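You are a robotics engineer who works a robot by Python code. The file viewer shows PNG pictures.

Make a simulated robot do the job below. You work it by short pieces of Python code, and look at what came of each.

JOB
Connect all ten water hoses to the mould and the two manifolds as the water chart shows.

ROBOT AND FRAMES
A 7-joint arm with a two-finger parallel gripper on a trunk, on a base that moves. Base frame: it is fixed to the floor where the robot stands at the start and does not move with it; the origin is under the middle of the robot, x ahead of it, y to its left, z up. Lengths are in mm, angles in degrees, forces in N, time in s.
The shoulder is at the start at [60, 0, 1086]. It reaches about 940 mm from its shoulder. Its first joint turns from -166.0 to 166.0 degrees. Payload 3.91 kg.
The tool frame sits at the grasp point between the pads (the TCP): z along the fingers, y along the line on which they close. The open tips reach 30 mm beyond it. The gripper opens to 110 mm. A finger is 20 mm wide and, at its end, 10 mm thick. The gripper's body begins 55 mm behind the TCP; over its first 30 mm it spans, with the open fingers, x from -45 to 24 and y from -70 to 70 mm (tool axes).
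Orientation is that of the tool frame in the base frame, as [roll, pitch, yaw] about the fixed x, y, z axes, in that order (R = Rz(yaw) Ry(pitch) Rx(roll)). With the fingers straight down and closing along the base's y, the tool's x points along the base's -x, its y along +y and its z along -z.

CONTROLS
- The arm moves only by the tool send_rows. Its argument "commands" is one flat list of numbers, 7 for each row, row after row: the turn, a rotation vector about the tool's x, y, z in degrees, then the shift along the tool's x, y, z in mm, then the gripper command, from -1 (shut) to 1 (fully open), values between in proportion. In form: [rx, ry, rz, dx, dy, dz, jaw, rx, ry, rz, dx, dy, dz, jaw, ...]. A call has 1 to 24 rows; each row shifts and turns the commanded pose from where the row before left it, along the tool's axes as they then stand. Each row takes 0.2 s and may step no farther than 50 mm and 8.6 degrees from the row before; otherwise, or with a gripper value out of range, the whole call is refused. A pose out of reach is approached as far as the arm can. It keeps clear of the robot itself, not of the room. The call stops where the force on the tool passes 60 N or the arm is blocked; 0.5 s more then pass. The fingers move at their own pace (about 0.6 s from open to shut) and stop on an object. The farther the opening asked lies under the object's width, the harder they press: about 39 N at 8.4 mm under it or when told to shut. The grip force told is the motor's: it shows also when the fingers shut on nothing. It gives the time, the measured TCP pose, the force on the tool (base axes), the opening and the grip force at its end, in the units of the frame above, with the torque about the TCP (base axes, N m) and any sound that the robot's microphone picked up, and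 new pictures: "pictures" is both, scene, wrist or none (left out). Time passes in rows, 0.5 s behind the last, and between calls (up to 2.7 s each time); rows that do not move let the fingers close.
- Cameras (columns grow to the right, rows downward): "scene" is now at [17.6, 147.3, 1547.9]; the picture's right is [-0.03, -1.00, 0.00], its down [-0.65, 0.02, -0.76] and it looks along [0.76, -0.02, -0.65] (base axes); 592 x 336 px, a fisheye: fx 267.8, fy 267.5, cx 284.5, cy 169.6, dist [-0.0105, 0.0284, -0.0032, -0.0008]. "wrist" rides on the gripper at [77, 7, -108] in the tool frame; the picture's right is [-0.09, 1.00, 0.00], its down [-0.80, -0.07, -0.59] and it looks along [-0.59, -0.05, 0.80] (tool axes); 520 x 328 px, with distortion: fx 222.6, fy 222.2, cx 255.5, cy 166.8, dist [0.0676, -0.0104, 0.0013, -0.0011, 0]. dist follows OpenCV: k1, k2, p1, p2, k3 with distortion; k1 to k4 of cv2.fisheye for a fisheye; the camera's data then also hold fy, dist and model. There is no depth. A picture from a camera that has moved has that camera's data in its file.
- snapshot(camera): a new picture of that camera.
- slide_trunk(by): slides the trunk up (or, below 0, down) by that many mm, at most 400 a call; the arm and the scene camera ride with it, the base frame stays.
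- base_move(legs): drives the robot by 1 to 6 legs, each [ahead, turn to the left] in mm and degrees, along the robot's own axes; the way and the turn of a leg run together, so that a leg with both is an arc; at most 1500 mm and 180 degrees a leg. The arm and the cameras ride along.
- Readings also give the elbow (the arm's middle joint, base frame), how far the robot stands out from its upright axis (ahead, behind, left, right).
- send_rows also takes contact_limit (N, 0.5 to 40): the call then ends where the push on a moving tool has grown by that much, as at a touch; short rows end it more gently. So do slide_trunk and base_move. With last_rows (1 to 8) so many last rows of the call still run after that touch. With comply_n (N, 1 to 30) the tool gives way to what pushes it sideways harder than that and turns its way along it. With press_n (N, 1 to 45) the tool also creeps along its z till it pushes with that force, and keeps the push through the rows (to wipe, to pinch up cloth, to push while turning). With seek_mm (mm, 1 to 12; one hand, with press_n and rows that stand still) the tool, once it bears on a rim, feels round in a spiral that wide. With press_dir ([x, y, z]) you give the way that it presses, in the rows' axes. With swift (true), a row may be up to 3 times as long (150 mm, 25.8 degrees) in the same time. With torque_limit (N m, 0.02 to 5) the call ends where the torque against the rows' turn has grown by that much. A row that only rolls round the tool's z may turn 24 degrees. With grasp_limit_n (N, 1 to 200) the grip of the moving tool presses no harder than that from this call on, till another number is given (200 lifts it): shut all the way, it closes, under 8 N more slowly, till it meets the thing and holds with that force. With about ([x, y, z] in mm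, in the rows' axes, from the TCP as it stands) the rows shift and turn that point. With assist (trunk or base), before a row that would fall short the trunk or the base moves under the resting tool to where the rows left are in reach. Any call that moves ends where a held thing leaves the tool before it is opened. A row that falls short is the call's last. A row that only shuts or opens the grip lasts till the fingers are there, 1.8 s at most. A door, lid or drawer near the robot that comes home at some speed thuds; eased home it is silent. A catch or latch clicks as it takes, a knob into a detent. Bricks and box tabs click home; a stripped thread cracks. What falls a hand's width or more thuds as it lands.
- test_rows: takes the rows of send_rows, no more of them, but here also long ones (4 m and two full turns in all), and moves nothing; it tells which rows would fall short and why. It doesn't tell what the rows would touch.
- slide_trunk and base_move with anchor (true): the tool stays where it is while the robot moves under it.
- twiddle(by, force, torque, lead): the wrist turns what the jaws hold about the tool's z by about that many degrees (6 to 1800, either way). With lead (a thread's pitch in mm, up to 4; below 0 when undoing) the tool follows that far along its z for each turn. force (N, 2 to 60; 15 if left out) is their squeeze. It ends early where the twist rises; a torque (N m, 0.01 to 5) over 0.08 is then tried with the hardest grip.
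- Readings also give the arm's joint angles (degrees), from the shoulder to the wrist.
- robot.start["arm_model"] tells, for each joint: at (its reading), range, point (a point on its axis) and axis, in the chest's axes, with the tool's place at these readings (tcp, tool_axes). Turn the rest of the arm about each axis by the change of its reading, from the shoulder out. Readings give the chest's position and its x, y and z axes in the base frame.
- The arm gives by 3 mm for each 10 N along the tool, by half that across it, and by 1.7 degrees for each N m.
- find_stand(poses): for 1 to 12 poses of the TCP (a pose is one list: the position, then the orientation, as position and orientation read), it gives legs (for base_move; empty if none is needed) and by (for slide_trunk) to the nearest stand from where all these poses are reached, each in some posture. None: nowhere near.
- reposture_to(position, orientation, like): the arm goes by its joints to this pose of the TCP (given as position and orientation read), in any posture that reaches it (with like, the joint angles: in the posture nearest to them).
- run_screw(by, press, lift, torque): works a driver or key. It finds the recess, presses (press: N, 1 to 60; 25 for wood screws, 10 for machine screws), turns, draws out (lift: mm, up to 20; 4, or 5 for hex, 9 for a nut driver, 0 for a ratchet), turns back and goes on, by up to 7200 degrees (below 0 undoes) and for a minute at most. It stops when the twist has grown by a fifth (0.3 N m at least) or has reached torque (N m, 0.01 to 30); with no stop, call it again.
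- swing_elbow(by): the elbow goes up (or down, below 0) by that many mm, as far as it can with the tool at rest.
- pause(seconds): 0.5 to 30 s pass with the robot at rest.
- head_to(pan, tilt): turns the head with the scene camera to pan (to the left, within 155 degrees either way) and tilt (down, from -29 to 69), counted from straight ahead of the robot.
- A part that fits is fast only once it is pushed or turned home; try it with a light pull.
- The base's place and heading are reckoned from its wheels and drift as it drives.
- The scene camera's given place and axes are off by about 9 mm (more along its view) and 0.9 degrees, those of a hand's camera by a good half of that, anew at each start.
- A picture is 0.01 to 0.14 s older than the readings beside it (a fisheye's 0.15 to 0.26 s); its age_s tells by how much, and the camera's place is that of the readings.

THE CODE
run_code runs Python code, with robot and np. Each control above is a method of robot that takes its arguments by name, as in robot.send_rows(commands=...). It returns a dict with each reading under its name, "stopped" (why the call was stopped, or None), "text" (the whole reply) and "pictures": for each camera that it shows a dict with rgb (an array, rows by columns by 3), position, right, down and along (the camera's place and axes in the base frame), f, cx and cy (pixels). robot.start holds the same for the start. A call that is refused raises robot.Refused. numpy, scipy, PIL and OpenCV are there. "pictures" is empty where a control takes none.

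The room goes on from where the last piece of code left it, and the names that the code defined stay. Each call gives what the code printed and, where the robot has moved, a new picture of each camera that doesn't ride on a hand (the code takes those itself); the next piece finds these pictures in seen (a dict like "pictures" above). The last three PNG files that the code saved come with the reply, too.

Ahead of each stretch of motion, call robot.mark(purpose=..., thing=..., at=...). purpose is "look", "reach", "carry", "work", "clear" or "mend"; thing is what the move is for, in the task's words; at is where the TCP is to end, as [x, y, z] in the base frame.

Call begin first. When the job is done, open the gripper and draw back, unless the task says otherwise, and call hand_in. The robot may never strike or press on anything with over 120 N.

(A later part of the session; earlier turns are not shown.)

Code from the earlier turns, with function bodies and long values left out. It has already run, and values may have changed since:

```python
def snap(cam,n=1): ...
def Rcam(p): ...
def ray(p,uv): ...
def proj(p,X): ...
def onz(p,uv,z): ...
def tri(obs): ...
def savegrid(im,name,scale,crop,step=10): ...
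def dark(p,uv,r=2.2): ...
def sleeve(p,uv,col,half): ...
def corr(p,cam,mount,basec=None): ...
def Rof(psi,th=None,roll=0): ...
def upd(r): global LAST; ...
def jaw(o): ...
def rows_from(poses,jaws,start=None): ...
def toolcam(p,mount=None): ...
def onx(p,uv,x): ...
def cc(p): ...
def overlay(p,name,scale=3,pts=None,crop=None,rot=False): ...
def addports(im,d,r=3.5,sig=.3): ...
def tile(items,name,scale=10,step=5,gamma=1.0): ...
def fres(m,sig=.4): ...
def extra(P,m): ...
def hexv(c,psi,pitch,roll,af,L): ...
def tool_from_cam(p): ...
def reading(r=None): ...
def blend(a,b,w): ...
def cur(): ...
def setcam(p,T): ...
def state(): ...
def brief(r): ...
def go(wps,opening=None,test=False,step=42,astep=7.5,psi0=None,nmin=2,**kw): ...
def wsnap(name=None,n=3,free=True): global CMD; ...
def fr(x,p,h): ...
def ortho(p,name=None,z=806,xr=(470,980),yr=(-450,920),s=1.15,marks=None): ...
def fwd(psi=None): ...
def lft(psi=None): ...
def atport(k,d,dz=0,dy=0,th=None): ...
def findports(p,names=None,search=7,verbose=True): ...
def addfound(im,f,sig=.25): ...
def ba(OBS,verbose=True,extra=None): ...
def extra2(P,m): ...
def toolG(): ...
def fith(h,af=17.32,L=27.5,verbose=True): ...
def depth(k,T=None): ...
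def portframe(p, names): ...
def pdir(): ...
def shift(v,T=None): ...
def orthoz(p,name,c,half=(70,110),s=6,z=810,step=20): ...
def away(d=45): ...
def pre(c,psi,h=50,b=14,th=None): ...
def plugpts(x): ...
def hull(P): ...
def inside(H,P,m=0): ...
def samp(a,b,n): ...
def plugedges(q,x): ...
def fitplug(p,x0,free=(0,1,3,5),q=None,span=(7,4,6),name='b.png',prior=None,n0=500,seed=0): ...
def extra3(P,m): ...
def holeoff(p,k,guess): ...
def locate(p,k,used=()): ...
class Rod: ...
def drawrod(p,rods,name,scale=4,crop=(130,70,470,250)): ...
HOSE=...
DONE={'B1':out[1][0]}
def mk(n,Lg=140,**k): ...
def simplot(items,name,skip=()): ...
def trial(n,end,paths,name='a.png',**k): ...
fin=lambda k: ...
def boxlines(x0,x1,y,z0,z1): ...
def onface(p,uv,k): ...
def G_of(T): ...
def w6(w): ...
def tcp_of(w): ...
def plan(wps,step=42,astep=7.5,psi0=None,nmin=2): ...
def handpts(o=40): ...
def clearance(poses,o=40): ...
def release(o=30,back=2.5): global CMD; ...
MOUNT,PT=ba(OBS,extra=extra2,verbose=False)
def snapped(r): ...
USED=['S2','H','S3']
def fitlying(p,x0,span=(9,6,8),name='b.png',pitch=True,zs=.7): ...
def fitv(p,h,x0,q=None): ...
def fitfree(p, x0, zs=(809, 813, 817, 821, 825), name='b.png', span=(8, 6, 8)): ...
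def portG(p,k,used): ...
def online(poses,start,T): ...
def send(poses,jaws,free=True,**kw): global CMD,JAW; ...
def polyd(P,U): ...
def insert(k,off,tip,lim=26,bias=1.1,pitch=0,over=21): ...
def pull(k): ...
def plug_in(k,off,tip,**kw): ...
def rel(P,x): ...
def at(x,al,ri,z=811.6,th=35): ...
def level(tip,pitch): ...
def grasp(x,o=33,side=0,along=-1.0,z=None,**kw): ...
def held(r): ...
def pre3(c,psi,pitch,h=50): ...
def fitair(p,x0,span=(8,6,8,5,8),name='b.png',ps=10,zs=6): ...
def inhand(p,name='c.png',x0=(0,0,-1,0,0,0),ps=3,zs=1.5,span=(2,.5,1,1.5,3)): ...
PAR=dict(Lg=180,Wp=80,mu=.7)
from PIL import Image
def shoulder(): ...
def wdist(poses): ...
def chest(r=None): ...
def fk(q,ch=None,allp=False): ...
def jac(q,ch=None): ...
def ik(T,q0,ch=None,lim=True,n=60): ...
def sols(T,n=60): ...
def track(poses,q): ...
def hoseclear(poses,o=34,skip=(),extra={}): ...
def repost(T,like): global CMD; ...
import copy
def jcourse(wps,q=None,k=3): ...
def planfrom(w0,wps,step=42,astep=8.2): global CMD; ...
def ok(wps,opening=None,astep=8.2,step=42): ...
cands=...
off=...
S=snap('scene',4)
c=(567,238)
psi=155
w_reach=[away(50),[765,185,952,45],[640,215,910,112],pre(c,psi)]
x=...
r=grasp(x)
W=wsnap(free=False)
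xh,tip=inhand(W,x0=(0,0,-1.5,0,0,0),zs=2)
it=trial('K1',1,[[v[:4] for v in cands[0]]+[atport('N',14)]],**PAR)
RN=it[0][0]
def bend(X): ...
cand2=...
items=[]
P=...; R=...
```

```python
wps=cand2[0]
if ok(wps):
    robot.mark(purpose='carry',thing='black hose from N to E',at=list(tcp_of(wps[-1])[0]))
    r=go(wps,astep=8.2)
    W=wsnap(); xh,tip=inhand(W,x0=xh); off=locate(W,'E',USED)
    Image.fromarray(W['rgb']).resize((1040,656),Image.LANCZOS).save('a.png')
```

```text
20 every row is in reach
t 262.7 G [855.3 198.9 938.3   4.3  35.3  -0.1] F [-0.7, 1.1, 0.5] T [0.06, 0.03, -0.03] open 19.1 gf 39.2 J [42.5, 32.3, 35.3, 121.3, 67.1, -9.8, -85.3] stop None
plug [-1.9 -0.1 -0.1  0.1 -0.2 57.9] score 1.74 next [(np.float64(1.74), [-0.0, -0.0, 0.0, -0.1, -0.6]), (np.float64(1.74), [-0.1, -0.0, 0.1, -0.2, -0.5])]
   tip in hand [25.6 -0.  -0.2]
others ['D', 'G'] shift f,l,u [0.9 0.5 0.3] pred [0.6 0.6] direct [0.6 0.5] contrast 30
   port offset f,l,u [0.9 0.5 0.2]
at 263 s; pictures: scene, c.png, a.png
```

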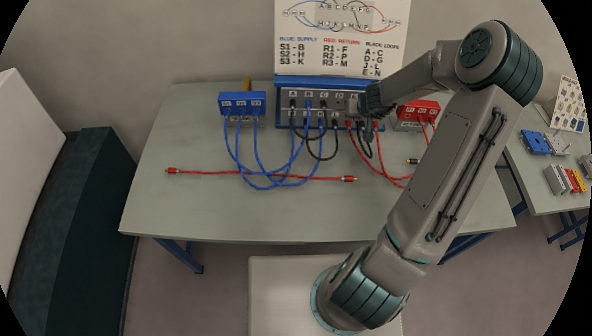

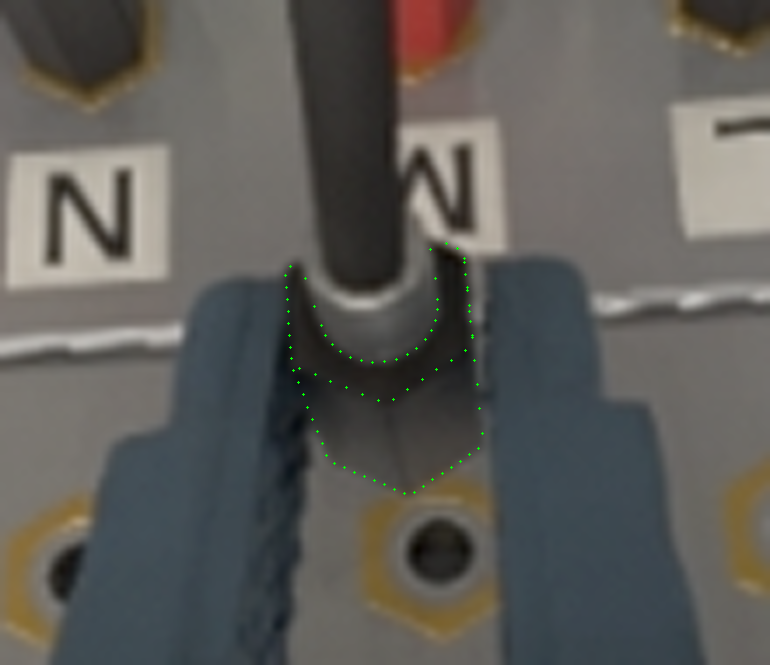

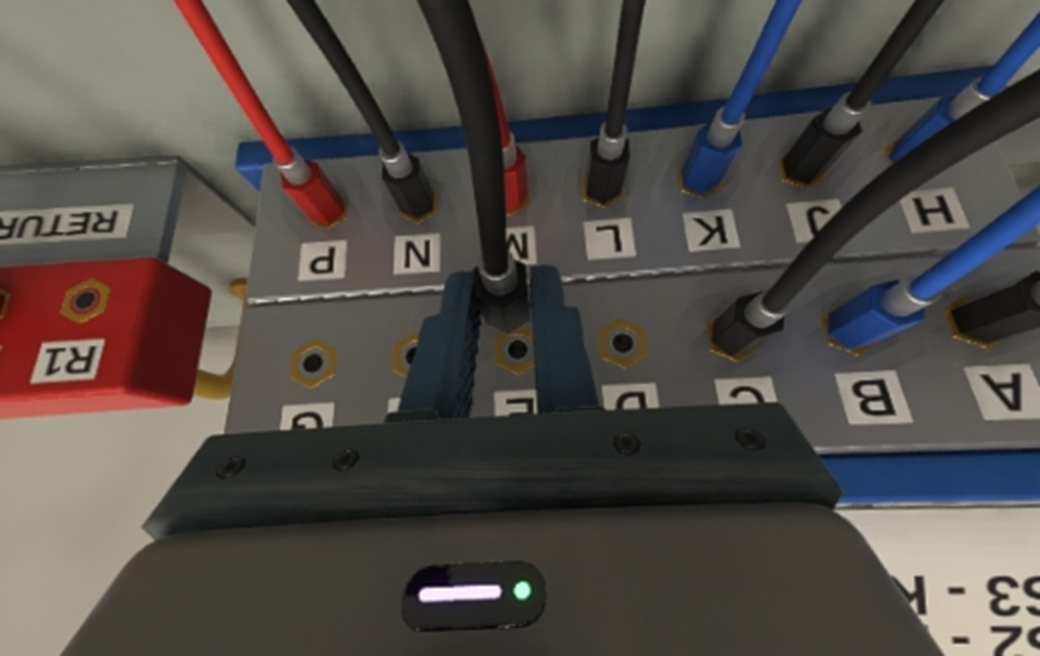

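```python
W=plug_in('E',off,np.array([25.9,0,-0.3])); print(USED)
S=snap('scene',4); ortho(S,'a.png',xr=(440,980))
```

```text
t 265.6 G [896.2 203.8 942.    4.6  34.1   0.1] F [-21.1, 0.2, 0.2] T [0.02, 0.31, -0.14] open 19.1 gf 38.7 J [7.7, 31.6, -5.5, 112.1, 72.5, 9.1, -79.8] stop None
   > heard: snap
   off by [-8.4 -1.2 -0.8]
aim dy,dz 0.3 1.6 now [12.7 -0.1  0.6] in by 12.3 (home is about 11.5)
t 266.6 G [896.1 203.9 941.8   4.8  35.    0. ] F [9.3, 0.6, -4.3] T [0.01, 0.02, -0.06] open 19.1 gf 38.8 J [12.8, 30.9, 0.5, 113.3, 76.9, 6.2, -86.1] stop None
   > mean force: [8.39, 0.37, -4.48]
   off by [ 4.2 -0.1 -1.2]
pull: depth 12.7 -> [12.8 -0.1  0.4]
['S2', 'H', 'S3', 'K', 'J', 'L', 'S1', 'B', 'A', 'C', 'R3', 'M', 'R2', 'P', 'N', 'E']
at 267 s; pictures: scene, b.png, a.png
```

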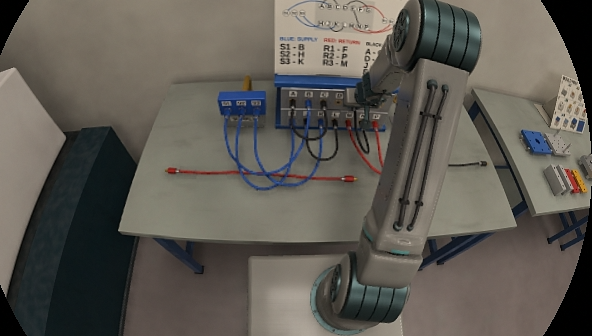

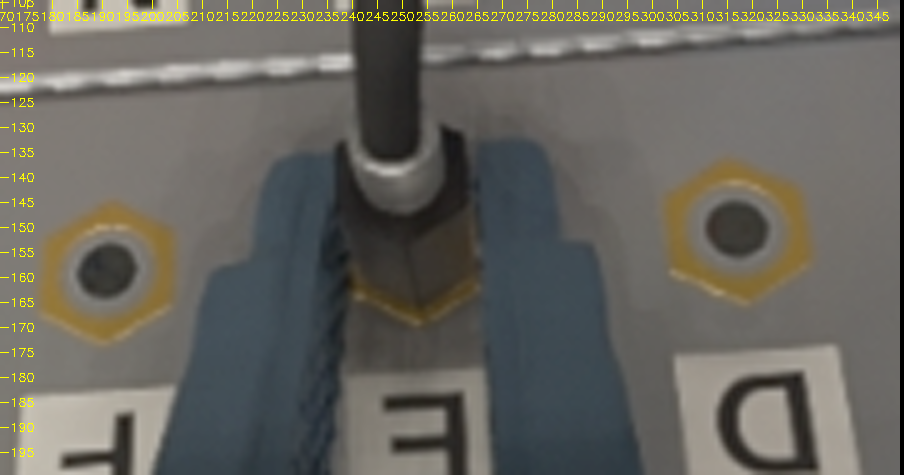

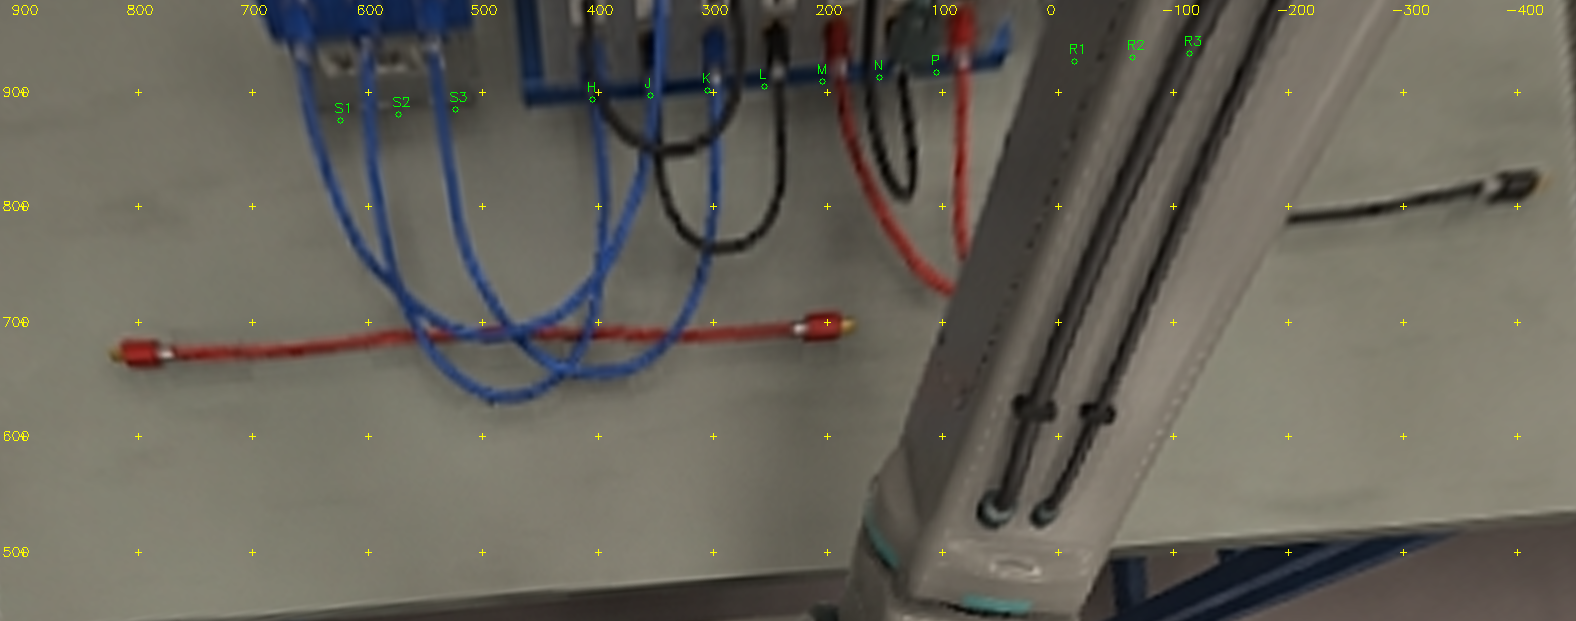

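```python
DONE['K1']=items[0][0].x.copy(); HOSE.pop('K1'); print(HOSE['K4'])
orthoz(S,'d.png',(820,-380),half=(60,100),s=5)
c=(818,-392); psi=-78
w_reach=[away(50),[825,60,1015,-12],[800,-230,975,-52],pre(c,psi)]
P=plan(w_reach,42,8.2); print(np.round(wdist(P))); print(clearance(P,34)); print(hoseclear(P))
qg=jcourse(w_reach+[[818,-392,811,-78]],k=8); w0=[818,-392,811,-78]
def aw(w,d=50): return list(np.array(w[:3])-d*tcp_of(w)[1][:,2])+list(w[3:])
def course(w0,w,q,o=20,k=8):
    P=planfrom(w0,w); print(len(P),'wdist',wdist(P).min().round(),wdist(P).max().round(),clearance(P,o),hoseclear(P,o))
    Q=track(planfrom(w0,w,14,2.7),q); print(Q[np.r_[0:len(Q)-1:k,len(Q)-1]]); return Q[-1,:7]
for first,second in (('G','D'),('D','G')):
    print('=====',first)
    w=[[820,-440,870,-74],[825,-445,955,-52],[832,-330,1025,-12],[835,-100,1030,5],[840,PT[first][1]-50,1000,6],atport(first,54,-4),atport(first,14)]
    q1=course(w0,w,qg)
    ct=PT[first]-320*fwd(); s=1 if first=='G' else -1; ps=4.7+180*s
    wt=[ct[0],ct[1],816,ps,9]
    w2=[aw(w[-1]),[760,ct[1]+10,985,4.7+55*s,25],[650,ct[1],930,4.7+125*s,14],[ct[0]+8,ct[1],866,ps,9],wt]
    q2=course(w[-1],w2,q1,34)
```

```text
[(790, -31), (790, -200), (803, -310), (821, -405)]
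[454. 436. 429. 431. 436. 444. 454. 468. 484. 503. 525. 550. 577. 605. 632. 660. 683. 693.]
{'mould': (18, 0), 'chart': (73, 0), 'blue': (259, 0), 'red': (106, 6), 'redfoot': (163, 10)}
{'B1': (193, 0), 'B2': (116, 0), 'K2': (94, 0), 'B3': (117, 0), 'K3': (69, 0), 'R3': (92, 0), 'R1': (97, 9), 'K1': (5, 0)}
[[ 12.7  29.2   0.3 114.8  76.8   6.4 -85.9   0. ]
 [  4.8  18.9 -17.  120.6  62.4  13.5 -69.4   0. ]
 [  9.   20.8 -25.4 117.6  59.9  15.8 -63.1   0. ]
 [ 14.2  28.1 -32.  110.2  60.5  17.9 -56.    0. ]
 [ 17.8  40.6 -40.4  97.8  60.   22.4 -41.6   0. ]
 [ 21.2  59.8 -51.8  78.3  58.   30.7 -15.1   0. ]
 [ 30.   79.8 -60.4  52.2  55.5  39.5  12.7   0. ]
 [ 34.4  87.  -60.9  42.7  55.4  39.1  17.5   0. ]]
===== G
24 wdist 454.0 736.0 {'mould': (4, 23), 'chart': (60, 23), 'blue': (348, 23), 'red': (70, 23), 'redfoot': (107, 23)} {'B1': (279, 22), 'B2': (190, 22), 'K2': (145, 22), 'B3': (200, 23), 'K3': (148, 22), 'R3': (105, 22), 'R1': (71, 22), 'K1': (64, 22)}
[[  35.4   87.2  -61.3   40.7   55.1   40.1   18.2    0. ]
 [  54.2   87.9  -63.3    5.6   53.8   55.7   16.7    0. ]
 [  56.4   81.5  -54.1    9.5   61.7   58.7  -14.7    0. ]
 [  60.4   79.9  -49.9    2.    68.5   71.6  -33.9   12.5]
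 [  57.6   77.7  -56.1    2.    81.3   87.4  -47.7   49.9]
 [  51.6   76.7  -76.9    2.   102.8   99.7  -49.6   97.7]
 [  42.8   76.2 -102.6    2.   125.8  107.8  -43.6  146. ]
 [  32.    77.9 -122.6    2.   141.2  111.   -34.2  187.7]
 [  24.4   83.8 -134.3    2.   148.9  102.2  -26.7  179.2]
 [  23.8   83.6 -135.9    2.   150.1  100.3  -26.   169.1]]
27 wdist 372.0 487.0 {'mould': (15, 0), 'chart': (70, 0), 'blue': (353, 0), 'red': (67, 0), 'redfoot': (115, 0)} {'B1': (284, 26), 'B2': (193, 0), 'K2': (151, 0), 'B3': (207, 0), 'K3': (157, 0), 'R3': (88, 26), 'R1': (76, 26), 'K1': (65, 26)}
[[  23.9   83.  -136.5    2.   150.7  101.2  -25.9  170.9]
 [  29.1   80.1 -135.1    2.   155.7  114.6  -40.7  197.2]
 [  33.2   80.1   17.9    2.     8.   115.   -62.7  192.1]
 [  34.3   81.2   17.4    2.     8.   115.   -82.9  195.3]
 [  34.7   82.6   16.9    2.     4.4  115.  -103.8  214.4]
 [  34.6   85.3   13.4    2.     1.3  115.  -125.8  236.7]
 [  34.2   88.4    6.8    2.     1.2  115.  -148.   256. ]
 [  33.3   90.8    1.1    2.     1.3  115.  -169.3  269.7]
 [  30.5   92.6   20.6    2.   -21.7  115.  -172.   285.3]
 [  27.1   98.1   32.7    2.   -38.2  115.  -172.   313.4]
 [  27.1  105.    44.2    2.   -51.6  115.  -172.   303.2]]
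===== D
27 wdist 416.0 736.0 {'mould': (4, 26), 'chart': (59, 26), 'blue': (204, 26), 'red': (104, 18), 'redfoot': (171, 18)} {'B1': (145, 25), 'B2': (76, 25), 'K2': (71, 25), 'B3': (69, 26), 'K3': (22, 25), 'R3': (77, 25), 'R1': (122, 16), 'K1': (21, 24)}
[[  35.4   87.2  -61.3   40.7   55.1   40.1   18.2    0. ]
 [  54.3   87.9  -63.3    5.5   53.9   55.7   16.6    0. ]
 [  56.7   81.7  -54.1    8.7   61.7   59.   -14.6    0. ]
 [  60.3   79.9  -49.9    2.    68.7   71.8  -34.2   12.9]
 [  57.5   77.6  -56.3    2.    81.6   87.7  -47.9   50.8]
 [  51.4   76.7  -77.4    2.   103.3  100.   -49.7   98.7]
 [  42.5   76.  -103.2    2.   126.2  108.1  -43.1  147.4]
 [  31.1   75.6 -123.6    2.   141.3  112.8  -32.3  188.5]
 [  17.4   76.3 -138.5    2.   148.9  114.2  -19.   215.2]
 [   6.5   83.1 -147.     2.   150.4  108.5   -6.9  224. ]
 [   5.8   82.9 -147.     2.   150.   103.2   -6.1  194.4]]
27 wdist 323.0 451.0 {'mould': (14, 0), 'chart': (69, 0), 'blue': (213, 0), 'red': (212, 0), 'redfoot': (245, 0)} {'B1': (151, 0), 'B2': (94, 0), 'K2': (80, 26), 'B3': (69, 0), 'K3': (20, 0), 'R3': (94, 0), 'R1': (151, 0), 'K1': (20, 0)}
[[   5.8   82.4 -147.     2.   150.   104.1   -6.   196.3]
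 [   3.2   78.6 -147.     2.   141.4  115.     8.6  232.4]
 [  -0.6   78.2  -22.1    2.     5.8  115.    34.1  235.8]
 [  -1.9   79.9  -23.4    2.     2.5  115.    55.3  239.5]
 [  -1.3   82.   -23.8    2.     2.6  115.    74.9  256.6]
 [   0.3   85.1  -23.8    2.     5.5  115.    94.4  277.6]
 [   2.3   88.9  -23.7    2.     9.9  115.   114.1  297.4]
 [   4.3   92.3  -22.4    2.    13.2  115.   133.9  312.3]
 [   6.3   94.8  -18.5    2.    13.7  115.   153.4  323.4]
 [   8.4  100.5  -14.7    2.    13.5  115.   172.   334. ]
 [   8.5  107.7  -14.6    2.    13.5  115.   172.   320.8]]
at 267 s; pictures: d.png
```

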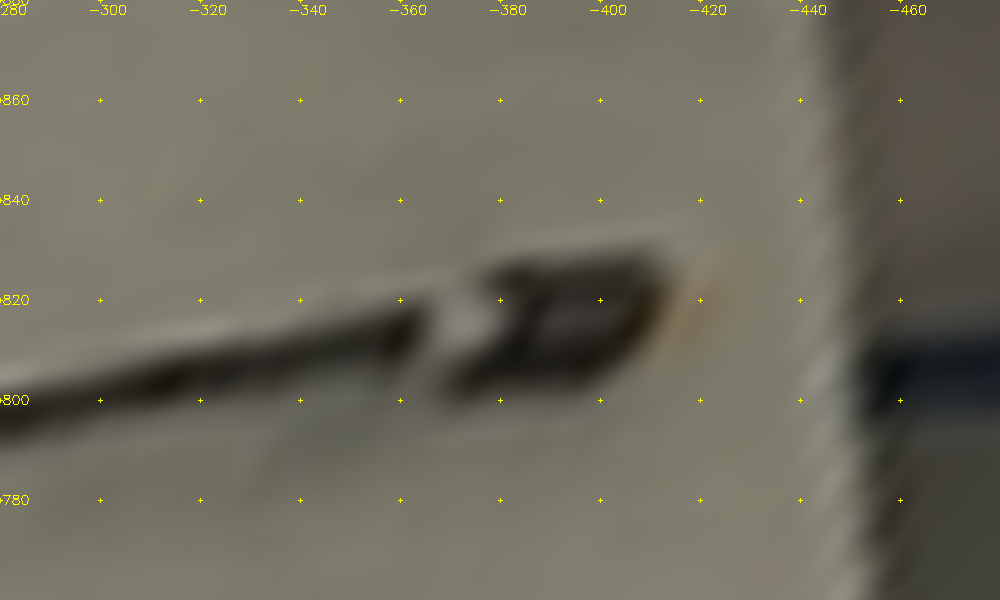

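```python
for par in (PAR,dict(Lg=160,Wp=80,mu=.7),dict(Lg=200,Wp=80,mu=.7)):
    R=mk('K4',**par); R.run(1,[[818,-392,1150,-78]]); print('free droop',1150-R.x[0][2],R.tail(0))
opts={}
for first,second in (('G','D'),('D','G')):
    print('=====',first)
    w=[[808,-412,865,-74],[800,-412,945,-52],[815,-320,1015,-14],[832,-110,1025,5],[842,PT[first][1]-45,995,6],atport(first,54,-4),atport(first,14)]
    q1=course(w0,w,qg); opts[first]=w
    ct=PT[first]-320*fwd(); s=1 if first=='G' else -1; ps=4.7+180*s
    wt=[ct[0],ct[1],816,ps,9]
    w2=[aw(w[-1]),[760,ct[1]+10,985,4.7+55*s,25],[650,ct[1],930,4.7+125*s,14],[ct[0]+8,ct[1],866,ps,9],wt]
    q2=course(w[-1],w2,q1,34)
it=trial('K4',1,[[v[:4] for v in opts[k]] for k in 'GD'],name='e.png',**PAR)
```

```text
free droop 222.43541400105948 [ 764.7 -141.1  939.2  102.   -56.6]
free droop 251.2598357107014 [ 771.8 -174.7  911.6  102.   -66.3]
free droop 191.32343452960754 [ 758.8 -113.7  969.   102.   -47.2]
===== G
23 wdist 455.0 710.0 {'mould': (4, 22), 'chart': (60, 22), 'blue': (348, 22), 'red': (70, 22), 'redfoot': (107, 22)} {'B1': (279, 21), 'B2': (190, 21), 'K2': (145, 21), 'B3': (200, 22), 'K3': (148, 21), 'R3': (105, 21), 'R1': (71, 21), 'K1': (64, 21)}
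[[ 34.7  86.5 -60.8  42.6  55.4  39.4  16.9   0. ]
 [ 38.4  73.3 -52.   49.7  58.4  40.1 -11.5   0. ]
 [ 44.6  64.8 -41.3  51.4  61.3  45.5 -41.    0. ]
 [ 45.8  56.6 -33.8  57.8  61.9  53.  -64.4   0. ]
 [ 40.4  45.8 -28.8  74.8  61.4  53.9 -82.7   0. ]
 [ 31.8  35.7 -26.3  91.5  61.2  48.  -89.5   0. ]
 [ 21.8  27.5 -23.7 106.2  63.6  36.7 -89.6   0. ]
 [ 16.   26.7 -16.2 115.6  76.1  23.5 -96.1   0. ]
 [ 13.   34.5 -14.1 107.7  77.6  20.3 -91.7   0. ]]
27 wdist 372.0 487.0 {'mould': (15, 0), 'chart': (70, 0), 'blue': (353, 0), 'red': (67, 0), 'redfoot': (115, 0)} {'B1': (284, 26), 'B2': (193, 0), 'K2': (151, 0), 'B3': (207, 0), 'K3': (157, 0), 'R3': (88, 26), 'R1': (76, 26), 'K1': (65, 26)}
[[  12.7   33.6  -14.7  108.3   76.6   20.6  -90.8    0. ]
 [  15.2   24.5  -18.   115.9   66.5   30.5  -96.     0. ]
 [  19.2   25.2  -18.9  113.    54.    44.2 -106.8    0. ]
 [  21.4   26.2  -18.7  109.7   43.    54.1 -118.7    0. ]
 [  22.7   26.3  -17.8  109.6   33.1   58.7 -133.     0. ]
 [  23.3   26.2  -16.2  112.2   24.4   57.7 -148.4    0. ]
 [  23.7   25.9  -14.   116.6   16.6   52.9 -163.7    0. ]
 [  34.    25.     0.4  120.8    2.9   46.7 -172.     0. ]
 [  54.3   26.9   26.1  124.7  -18.7   43.3 -172.     0. ]
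 [  65.5   33.1   39.5  130.3  -41.    39.1 -171.9    0. ]
 [  59.5   39.6   31.1  131.6  -50.8   31.5 -164.     0. ]]
===== D
26 wdist 417.0 710.0 {'mould': (4, 25), 'chart': (59, 25), 'blue': (204, 25), 'red': (101, 17), 'redfoot': (167, 17)} {'B1': (145, 24), 'B2': (76, 24), 'K2': (71, 24), 'B3': (69, 25), 'K3': (22, 24), 'R3': (77, 24), 'R1': (117, 15), 'K1': (21, 23)}
[[  34.7   86.5  -60.8   42.6   55.4   39.4   16.9    0. ]
 [  38.4   73.2  -51.9   49.8   58.4   40.1  -11.7    0. ]
 [  44.6   64.7  -41.1   51.4   61.3   45.6  -41.3    0. ]
 [  45.8   56.4  -33.7   58.    61.9   53.1  -64.8    0. ]
 [  40.2   45.6  -28.7   75.1   61.3   53.9  -82.9    0. ]
 [  31.5   35.5  -26.3   91.9   61.2   47.7  -89.6    0. ]
 [  20.9   26.5  -24.2  106.7   62.7   36.6  -88.2    0. ]
 [  10.1   20.6  -20.5  116.9   65.3   24.7  -83.7    0. ]
 [   0.1   19.6  -14.7  122.    70.7   12.7  -78.9    0. ]
 [   8.1   29.7    2.3  115.9  106.4    1.8 -110.9    0. ]
 [  12.    30.3    7.1  114.9  104.9   -0.4 -110.6    0. ]]
27 wdist 323.0 451.0 {'mould': (14, 0), 'chart': (69, 0), 'blue': (213, 0), 'red': (212, 0), 'redfoot': (245, 0)} {'B1': (151, 0), 'B2': (94, 0), 'K2': (80, 26), 'B3': (69, 0), 'K3': (20, 0), 'R3': (94, 0), 'R1': (151, 0), 'K1': (20, 0)}
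[[  15.3   29.4   11.   115.5  104.8   -2.1 -111.3    0. ]
 [  19.7   18.7   18.4  125.3  110.1  -11.2 -104.9    0. ]
 [  14.9   17.4   18.4  125.3  119.9  -25.2  -92.1    0. ]
 [  12.4   17.6   18.5  123.4  130.5  -36.8  -80.9    0. ]
 [  11.2   17.6   17.5  123.4  139.6  -43.7  -68.2    0. ]
 [  11.    18.3   15.5  125.2  147.3  -45.5  -54.6    0. ]
 [  11.4   19.1   13.   128.1  154.4  -43.6  -40.8    0. ]
 [  11.8   19.7   10.2  131.   161.3  -40.5  -27.4    0. ]
 [  19.2   20.5   15.3  133.7  164.   -37.5  -10.4    0. ]
 [  23.3   24.    16.7  138.9  163.5  -28.     9.     0. ]
 [  17.5   32.9   10.1  140.3  157.6  -17.4   14.7    0. ]]
[ 588.1   40.   815.6 -163.7  -27.2] tail zmax 811 xmin 548 xmax 789
[ 575.   196.1  815.6 -165.6  -27.3] tail zmax 811 xmin 539 xmax 789
at 267 s; pictures: none, as the robot has not moved
```

View e.png

```text
The path e.png is not an absolute path, it should start with `/`. Maybe you meant /e.png?
```

```python
import os; print(os.getcwd())
for R_,log,_ in it:
    T=np.array([X[0] for X in log]); print(T[::14].round(0).tolist())
    from scipy.spatial import cKDTree
    for n in ('R1','R3','K1'):
        Pn=DONE[n]; t=np.linspace(0,len(Pn)-1,200); Pn=np.array([np.interp(t,np.arange(len(Pn)),Pn[:,j]) for j in range(3)]).T; tr=cKDTree(Pn)
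        d=[tr.query(X)[0].min() for X in log]; print(n,np.round(d[::10]))
Image.open('e.png').save('a.png')
```

```text
/workdir/runs/start0
[[789.0, -30.0, 811.0], [777.0, -65.0, 809.0], [699.0, -106.0, 809.0], [597.0, -166.0, 809.0], [555.0, -216.0, 809.0], [548.0, -220.0, 809.0], [561.0, -165.0, 809.0], [562.0, -77.0, 809.0], [556.0, -23.0, 809.0], [566.0, 9.0, 810.0]]
R1 [ 64.  56.  49.  61. 136. 195. 210. 192. 152. 112.  93.  90.  76.]
R3 [ 59.  52.  48.  91. 171. 220. 223. 177. 136. 129. 111. 101.  73.]
K1 [183. 210. 235. 285. 353. 411. 429. 407. 351. 286. 219. 157.  93.]
[[789.0, -30.0, 811.0], [777.0, -65.0, 809.0], [699.0, -106.0, 809.0], [597.0, -166.0, 809.0], [555.0, -216.0, 809.0], [548.0, -220.0, 809.0], [561.0, -166.0, 809.0], [564.0, -70.0, 809.0], [562.0, 24.0, 809.0], [557.0, 100.0, 809.0], [540.0, 134.0, 809.0]]
R1 [ 64.  56.  49.  61. 136. 195. 210. 192. 152. 112.  93.  96. 114. 138. 155.]
R3 [ 59.  52.  48.  91. 171. 220. 223. 177. 136. 130. 112. 107. 112. 121. 105.]
K1 [183. 210. 235. 285. 353. 411. 429. 407. 351. 287. 220. 155.  95.  58.  42.]
at 267 s; pictures: none, as the robot has not moved
```

```python
release(back=3.8)
c=(816,-392); psi=-79
w_reach=[away(50),[825,60,1015,-12],[800,-230,975,-52],pre(c,psi)]
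if ok(w_reach+[[816,-392,811,-79]],34):
    robot.mark(purpose='reach',thing='plug of the black hose for D-G',at=list(tcp_of(w_reach[-1])[0]))
    r=go(w_reach,opening=34,astep=8.2)
    W=wsnap(); x=fitlying(W,[816,-392,809,-79,0,0]); print(x)
    Image.fromarray(W['rgb']).resize((1040,656),Image.LANCZOS).save('a.png')
```

```text
t 267.8 G [895.3 205.4 943.5   4.8  35.    0. ] F [0.1, 0.1, -0.8] T [0.0, 0.0, -0.01] open 30.3 gf 0.1 J [11.6, 30.8, -0.8, 113.1, 75.7, 6.9, -84.4] stop None
19 every row is in reach
t 271.9 G [ 813.3 -377.1  858.   -78.8   34.9   -0.1] F [-0.7, 0.3, 0.0] T [-0.02, 0.0, -0.01] open 34.3 gf 0.1 J [30.5, 80.8, -60.3, 50.6, 54.0, 39.8, 15.2] stop None
plug [ 814.5 -392.5  809.1  -86.5   -0.6   59.5] score 2.59 next [(np.float64(2.59), [-0.0, 0.5, 0.3, 0.2, -0.5]), (np.float64(2.58), [0.1, -0.1, -0.1, 0.4, 0.4])]
[ 814.5 -392.5  809.1  -86.5   -0.6   59.5]
at 272 s; pictures: scene, b.png, a.png
```

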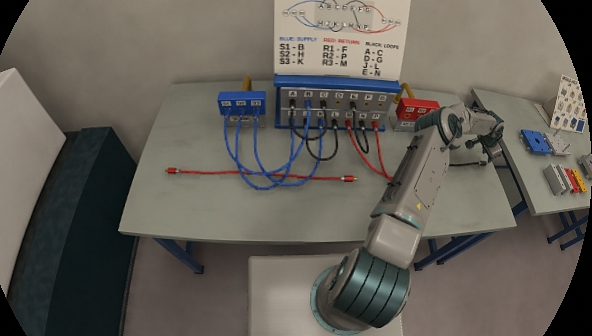

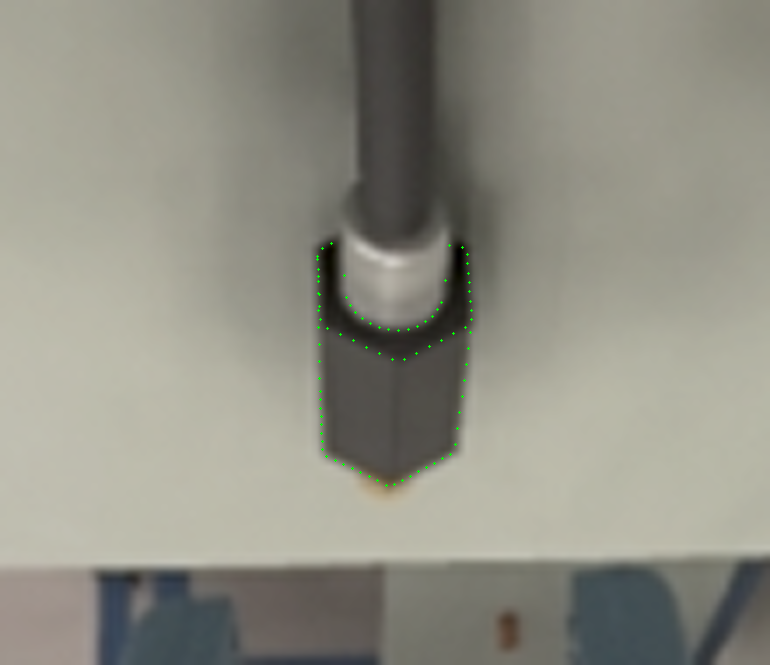

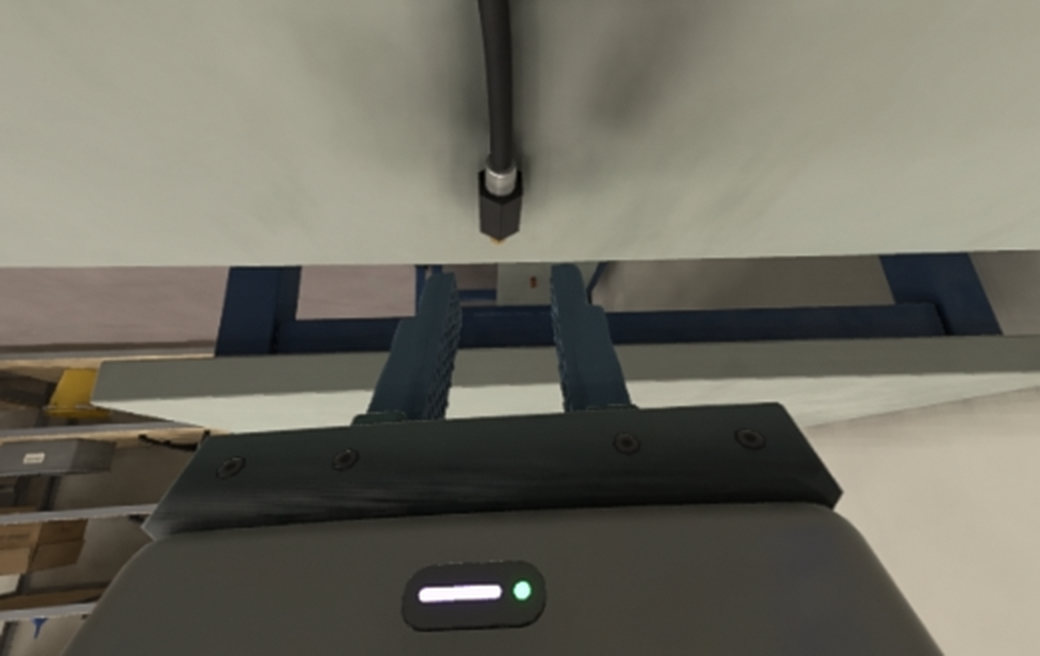

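```python
wg=[x[0],x[1]+1,811,x[3]]
wps=[[808,-408,865,-78],[810,-402,945,-52],[845,-308,1015,-14],[858,-110,1025,5],[850,195,995,6],atport('D',54,-4)]
print(wdist([tcp_of(wg)])); ok([wg],34); ok([wg]+wps,34)
q1=jcourse([wg],k=2); course(wg,wps,q1)
it=trial('K4',1,[[v[:4] for v in wps]+[atport('D',14)]],name='e.png',**PAR); print(np.array([X[0] for X in it[0][1]])[::12].round(0).tolist())
```

```text
[718.6]
3 every row is in reach
26 every row is in reach
[[ 30.7  81.8 -60.9  49.7  53.9  40.1  17.2   0. ]
 [ 32.8  86.9 -64.1  42.4  52.6  42.8  27.    0. ]
 [ 34.7  89.8 -66.1  37.1  51.6  44.9  33.    0. ]]
25 wdist 419.0 716.0 {'mould': (44, 24), 'chart': (80, 21), 'blue': (215, 24), 'red': (88, 17), 'redfoot': (156, 17)} {'B1': (146, 24), 'B2': (76, 24), 'K2': (70, 24), 'B3': (72, 24), 'K3': (22, 24), 'R3': (76, 24), 'R1': (113, 15), 'K1': (17, 23)}
[[  34.8   88.9  -65.5   37.8   51.8   44.6   31.1    0. ]
 [  36.8   74.6  -53.6   49.1   56.6   40.1   -5.3    0. ]
 [  42.2   65.3  -42.    52.2   59.8   43.4  -36.     0. ]
 [  44.    58.6  -34.3   54.7   60.3   51.3  -57.8    0. ]
 [  39.4   48.7  -28.5   69.1   60.1   53.6  -77.     0. ]
 [  31.1   38.4  -25.7   86.5   60.    48.2  -85.4    0. ]
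 [  20.7   29.1  -23.8  102.4   61.4   37.2  -85.1    0. ]
 [  10.3   22.8  -20.4  113.8   64.1   25.4  -81.8    0. ]
 [   1.1   21.1  -14.1  120.4   70.6   13.   -79.     0. ]
 [  -4.7   27.3  -13.2  122.5  118.2    9.3 -119.8    0. ]]
[ 573.6  202.6  815.6 -167.7  -27.3] tail zmax 811 xmin 549 xmax 789
[[789.0, -30.0, 811.0], [784.0, -54.0, 809.0], [760.0, -76.0, 809.0], [673.0, -113.0, 809.0], [603.0, -169.0, 809.0], [582.0, -209.0, 809.0], [578.0, -211.0, 809.0], [587.0, -172.0, 809.0], [587.0, -92.0, 809.0], [581.0, -14.0, 809.0], [573.0, 56.0, 809.0], [565.0, 110.0, 809.0], [549.0, 118.0, 809.0]]
at 272 s; pictures: scene, e.png
```

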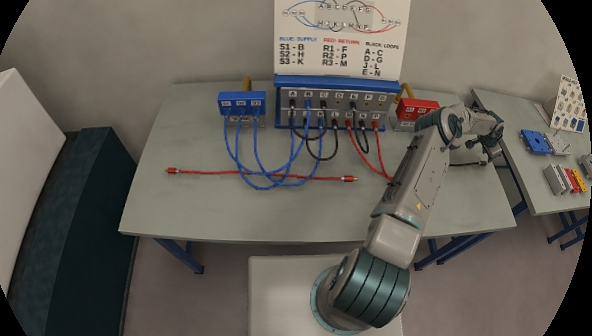

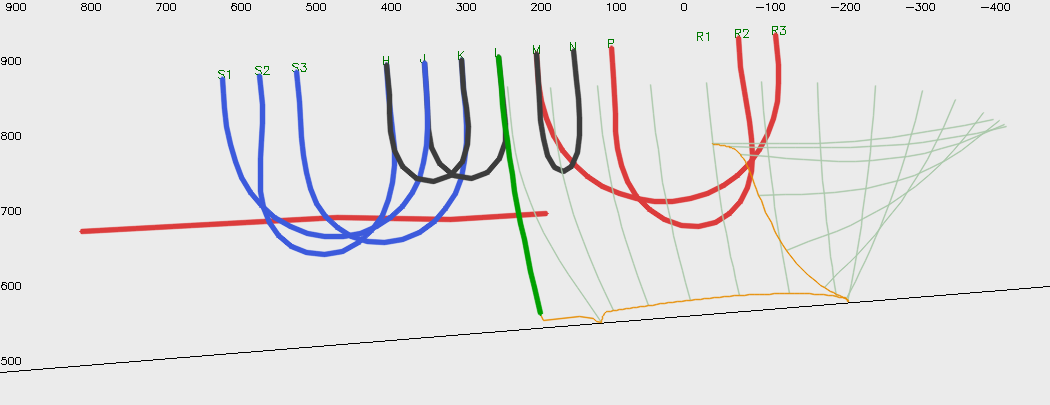

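```python
robot.mark(purpose='reach',thing='plug of the black hose for D-G',at=list(tcp_of([x[0],x[1],811,x[3]])[0]))
r=grasp(x); print(held(r))
W=wsnap(free=False); xh,tip=inhand(W,x0=(0,0,-1.5,0,0,0),zs=2)
wps=[[808,-410,865,-79],[810,-404,945,-53],[845,-308,1015,-14],[858,-110,1025,5],[852,130,1012,6],[848,240,985,5],atport('D',54,-4)]
P=plan(wps,42,8.2); print(np.round(wdist(P))); print(clearance(P,20)); print(hoseclear(P,20)); ok(wps)
```

```text
t 273.6 G [ 816.  -391.7  810.   -86.6   34.8   -0.1] F [-0.5, -0.4, 0.2] T [-0.02, 0.0, 0.02] open 19.5 gf 39.0 J [35.6, 90.1, -65.8, 35.0, 50.4, 45.6, 34.3] stop None
   > mean force: [0.02, 0.01, -0.36]
True
plug [-1.7 -0.1 -1.5 -1.1 -1.1  0.6] score 2.09 next [(np.float64(2.08), [0.5, -0.0, -0.2, -0.1, 0.2]), (np.float64(2.08), [1.0, -0.1, -0.4, -0.1, 0.3])]
   tip in hand [25.7 -0.6 -2. ]
[717. 711. 702. 696. 693. 692. 690. 688. 683. 672. 653. 632. 609. 585. 560. 535. 511. 490. 470. 454. 441. 430. 422. 419. 419.]
{'mould': (44, 24), 'chart': (78, 20), 'blue': (215, 24), 'red': (88, 17), 'redfoot': (156, 0)}
{'B1': (146, 24), 'B2': (76, 24), 'K2': (70, 24), 'B3': (72, 24), 'K3': (22, 24), 'R3': (76, 24), 'R1': (113, 15), 'K1': (21, 24)}
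25 every row is in reach
at 274 s; pictures: scene, c.png
```

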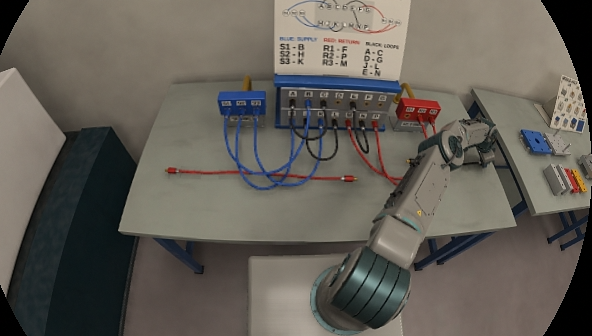

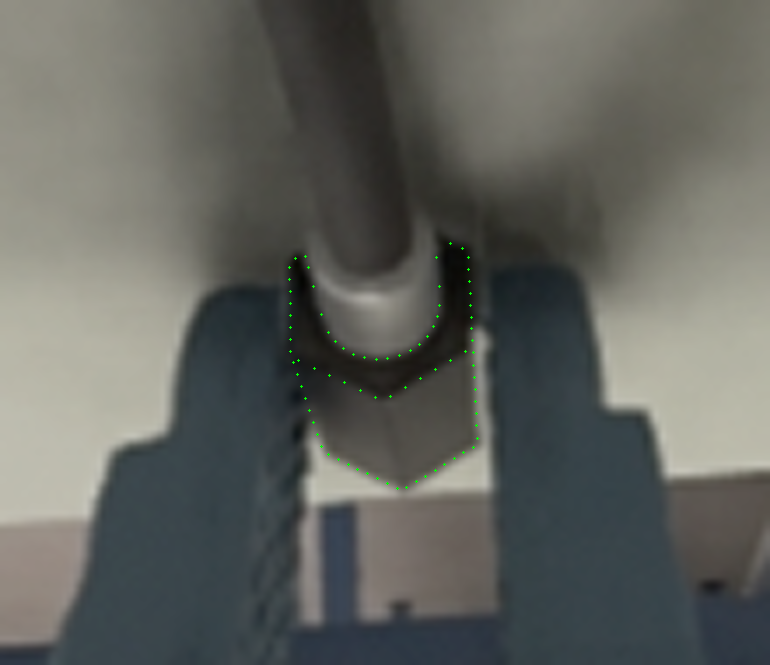

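```python
if ok(wps,step=45):
    robot.mark(purpose='carry',thing='black hose to D',at=list(tcp_of(wps[-1])[0]))
    r=go(wps,astep=8.2,step=45)
    W=wsnap(); xh,tip=inhand(W,x0=xh); off=locate(W,'D',USED)
    Image.fromarray(W['rgb']).resize((1040,656),Image.LANCZOS).save('a.png')
```

```text
24 every row is in reach
t 278.9 G [851.5 250.1 937.    4.5  34.8   0.1] F [0.6, 0.2, -0.6] T [-0.04, -0.04, 0.0] open 19.3 gf 38.9 J [-8.5, 28.0, -17.9, 122.4, 114.4, 11.1, -114.6] stop None
plug [-3.   0.  -1.2 -0.9 -0.9  0.3] score 1.81 next [(np.float64(1.8), [0.3, -0.1, -0.2, -0.5, 0.0]), (np.float64(1.8), [0.3, -0.1, -0.2, -0.5, 0.0])]
   tip in hand [24.5 -0.4 -1.7]
others ['D', 'F', 'G'] shift f,l,u [ 1.5 -0.  -0.6] pred [ 0.  -0.2] direct [ 0.6 -0.3] contrast 30
   port offset f,l,u [ 0.8  0.6 -0.5]
at 279 s; pictures: scene, c.png, a.png
```

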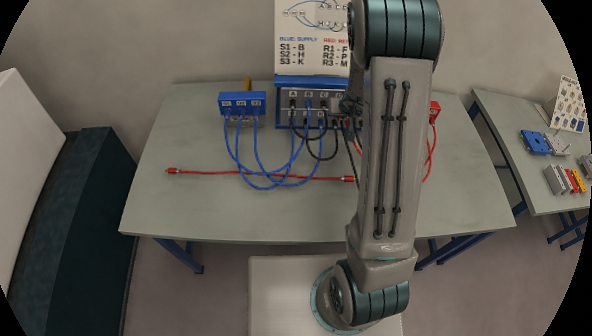

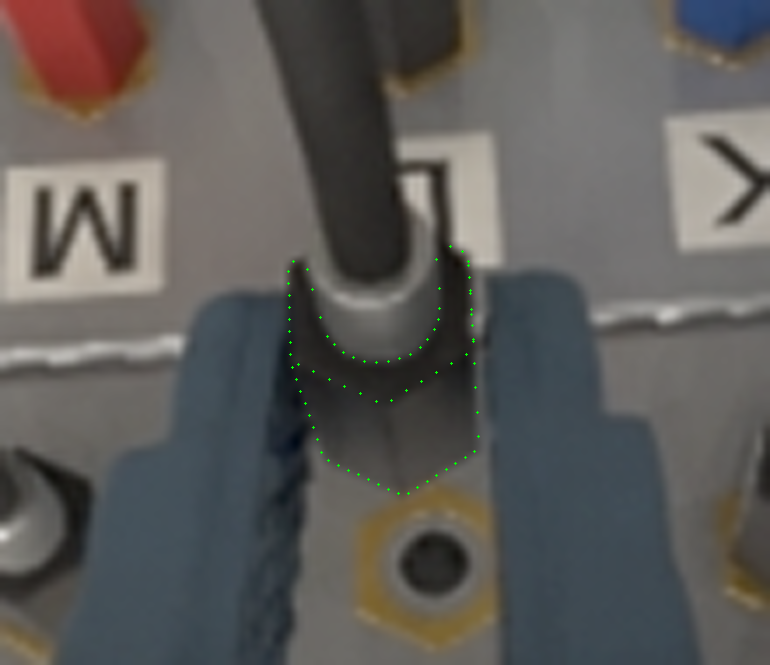

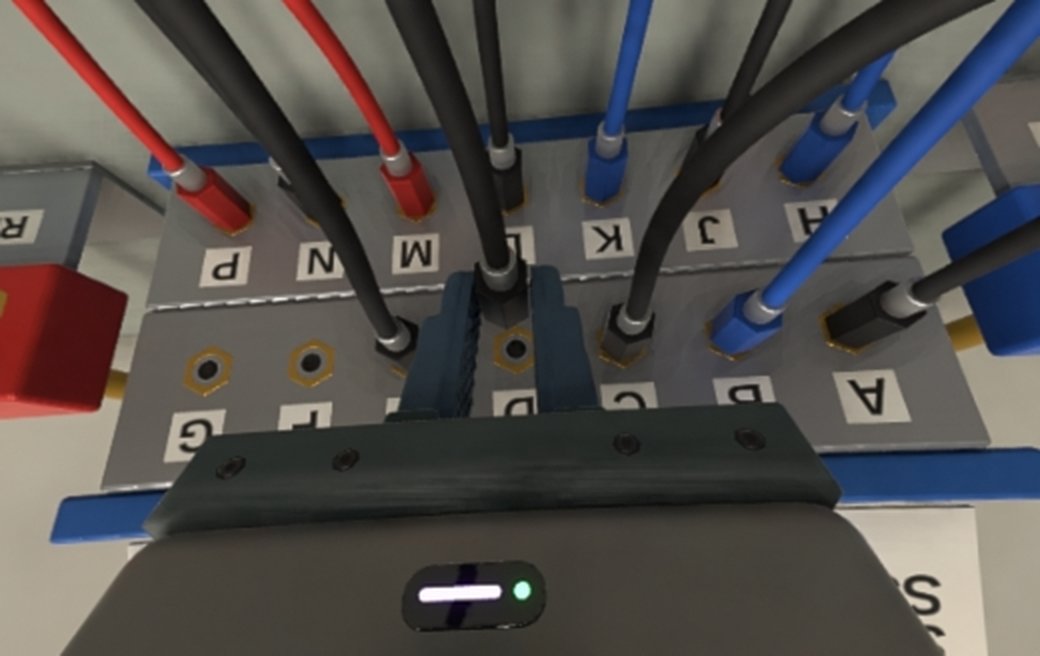

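```python
W=plug_in('D',off,np.array([25.0,0,-1.7])); print(USED)
S=snap('scene',4); ortho(S,'a.png',xr=(440,980))
```

```text
t 281.8 G [894.  253.5 943.5   4.4  34.3   0.2] F [-22.5, -1.4, 0.7] T [-0.03, 0.34, 0.06] open 19.3 gf 38.7 J [-3.0, 31.1, -11.2, 113.3, 76.8, 8.0, -77.6] stop None
   > heard: snap
   off by [-7.5 -1.4  0. ]
aim dy,dz 0.4 2.3 now [11.  -0.4  2.1] in by 13.2 (home is about 11.5)
t 282.7 G [893.9 253.6 943.4   4.5  34.8  -0. ] F [2.1, -0.6, -1.7] T [-0.06, 0.06, 0.02] open 19.3 gf 38.9 J [1.8, 30.3, -5.2, 114.4, 82.7, 4.9, -85.0] stop None
   > mean force: [1.79, 0.15, -1.58]
   off by [ 4.3 -0.3 -0.3]
pull: depth 11.0 -> [11.1 -0.4  2. ]
['S2', 'H', 'S3', 'K', 'J', 'L', 'S1', 'B', 'A', 'C', 'R3', 'M', 'R2', 'P', 'N', 'E', 'D']
at 283 s; pictures: scene, b.png, a.png
```

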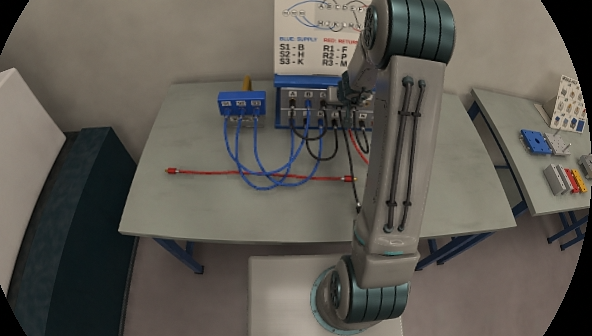

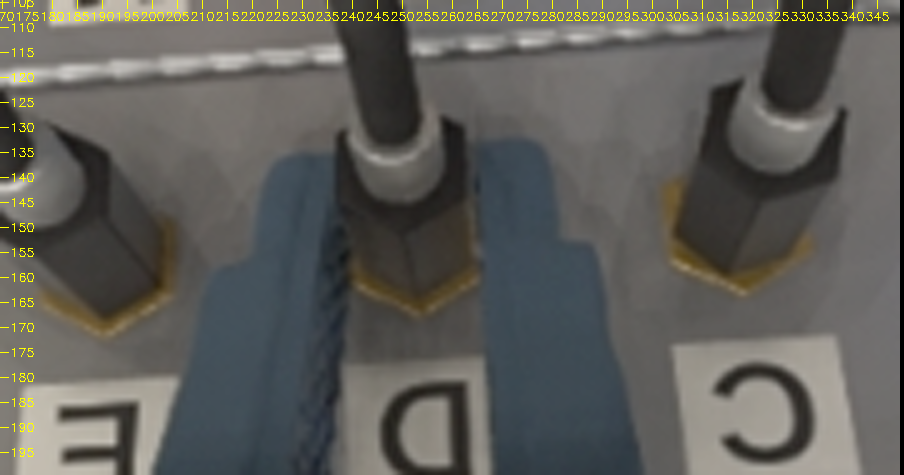

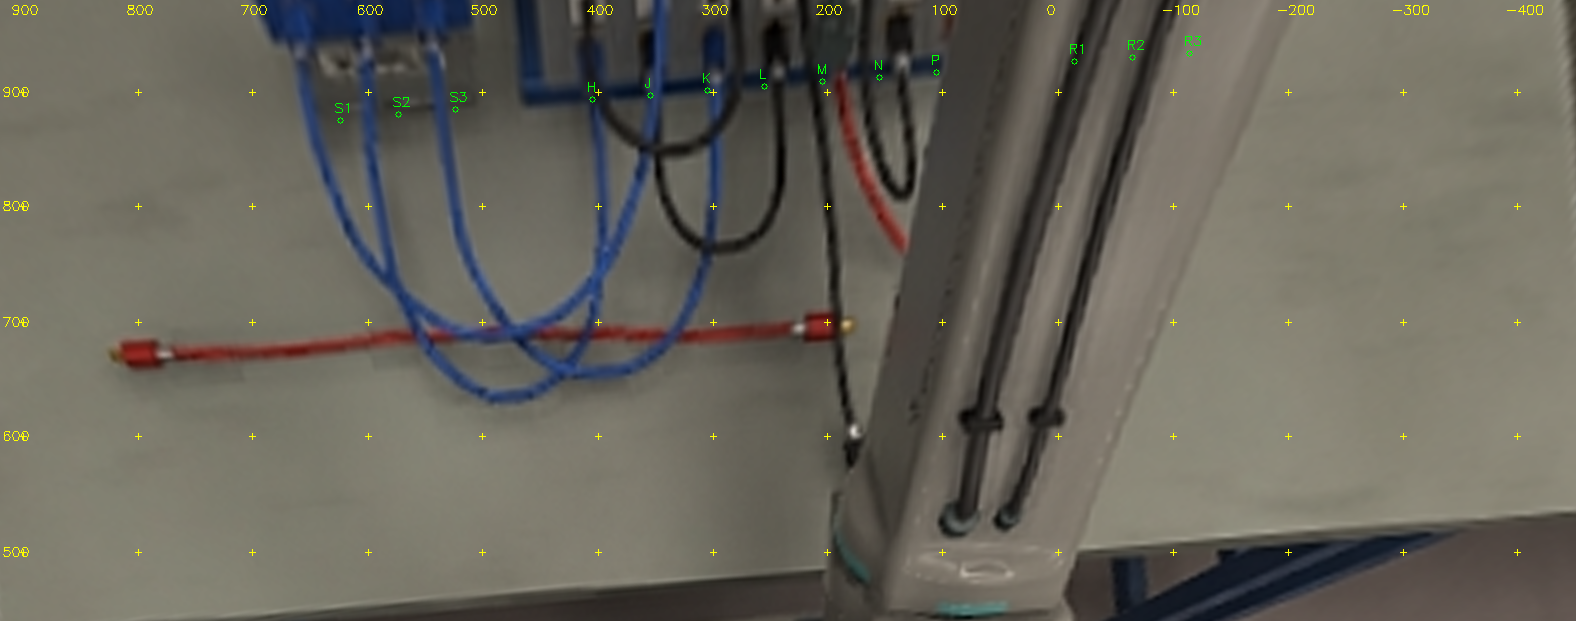

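```python
r=send([shift(-fwd()*2.0)]*3,[-1]*3,free=False); print(depth('D'))
orthoz(S,'d.png',(590,180),half=(70,80),s=5,z=822)
ct=(576,170); ps=-163
wt=[ct[0],ct[1],816,ps,9]
w_reach=[away(50),[770,235,995,-48,27],[655,195,935,-112,15],[ct[0]+9,ct[1]+3,868,ps,9]]
P=plan(w_reach,42,8.2); print(np.round(wdist(P))); print(clearance(P,34)); print(hoseclear(P,34,extra={'K4':it[0][0].x}))
q2=jcourse(w_reach+[wt],k=6); ok(w_reach+[wt],34)
```

```text
t 283.4 G [893.8 253.6 943.3   4.5  34.8   0.1] F [6.0, 1.1, -3.5] T [-0.01, -0.02, 0.04] open 19.3 gf 38.5 J [5.5, 30.0, -0.6, 114.5, 78.7, 2.9, -82.1] stop None
   > mean force: [6.41, 0.92, -3.2]
   off by [ 6.2 -0.1 -0.4]
[11.2 -0.3  1.9]
[447. 424. 408. 404. 405. 408. 413. 417. 419. 419. 417. 413. 408. 401. 394. 386. 379. 370. 361. 352. 343. 333. 326. 323.]
{'mould': (18, 0), 'chart': (72, 0), 'blue': (215, 0), 'red': (214, 0), 'redfoot': (247, 0)}
{'B1': (152, 0), 'B2': (96, 0), 'K2': (93, 0), 'B3': (69, 0), 'K3': (21, 0), 'R3': (96, 0), 'R1': (143, 21), 'K1': (22, 0), 'K4': (6, 0)}
[[  6.8  28.3   0.7 116.3  79.1   2.5 -83.2   0. ]
 [-17.7  19.7 -26.  124.4  62.9   7.4 -57.2   0. ]
 [-48.7  27.  -58.9 125.5  51.9  14.1 -25.2   0. ]
 [-60.9  38.7 -74.7 124.1  49.9  25.7  -4.    0. ]
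 [-64.7  47.8 -82.5 122.7  48.5  37.3  13.2   0. ]
 [-64.9  53.3 -86.2 123.   48.1  46.4  26.9   0. ]
 [-63.1  56.6 -87.2 124.6  49.4  52.8  38.    0. ]
 [-60.3  58.9 -87.  127.1  52.1  57.2  47.7   0. ]
 [-57.3  60.8 -86.4 130.   55.5  60.4  56.9   0. ]
 [-54.5  62.5 -86.2 132.3  58.6  63.6  66.7   0. ]
 [-51.7  64.  -85.9 134.8  62.2  66.2  76.3   0. ]
 [-48.1  66.  -83.3 138.9  68.5  66.6  83.9   0. ]
 [-42.9  70.9 -71.8 141.3  81.9  61.6  77.8   0. ]]
25 every row is in reach
at 283 s; pictures: scene, d.png
```

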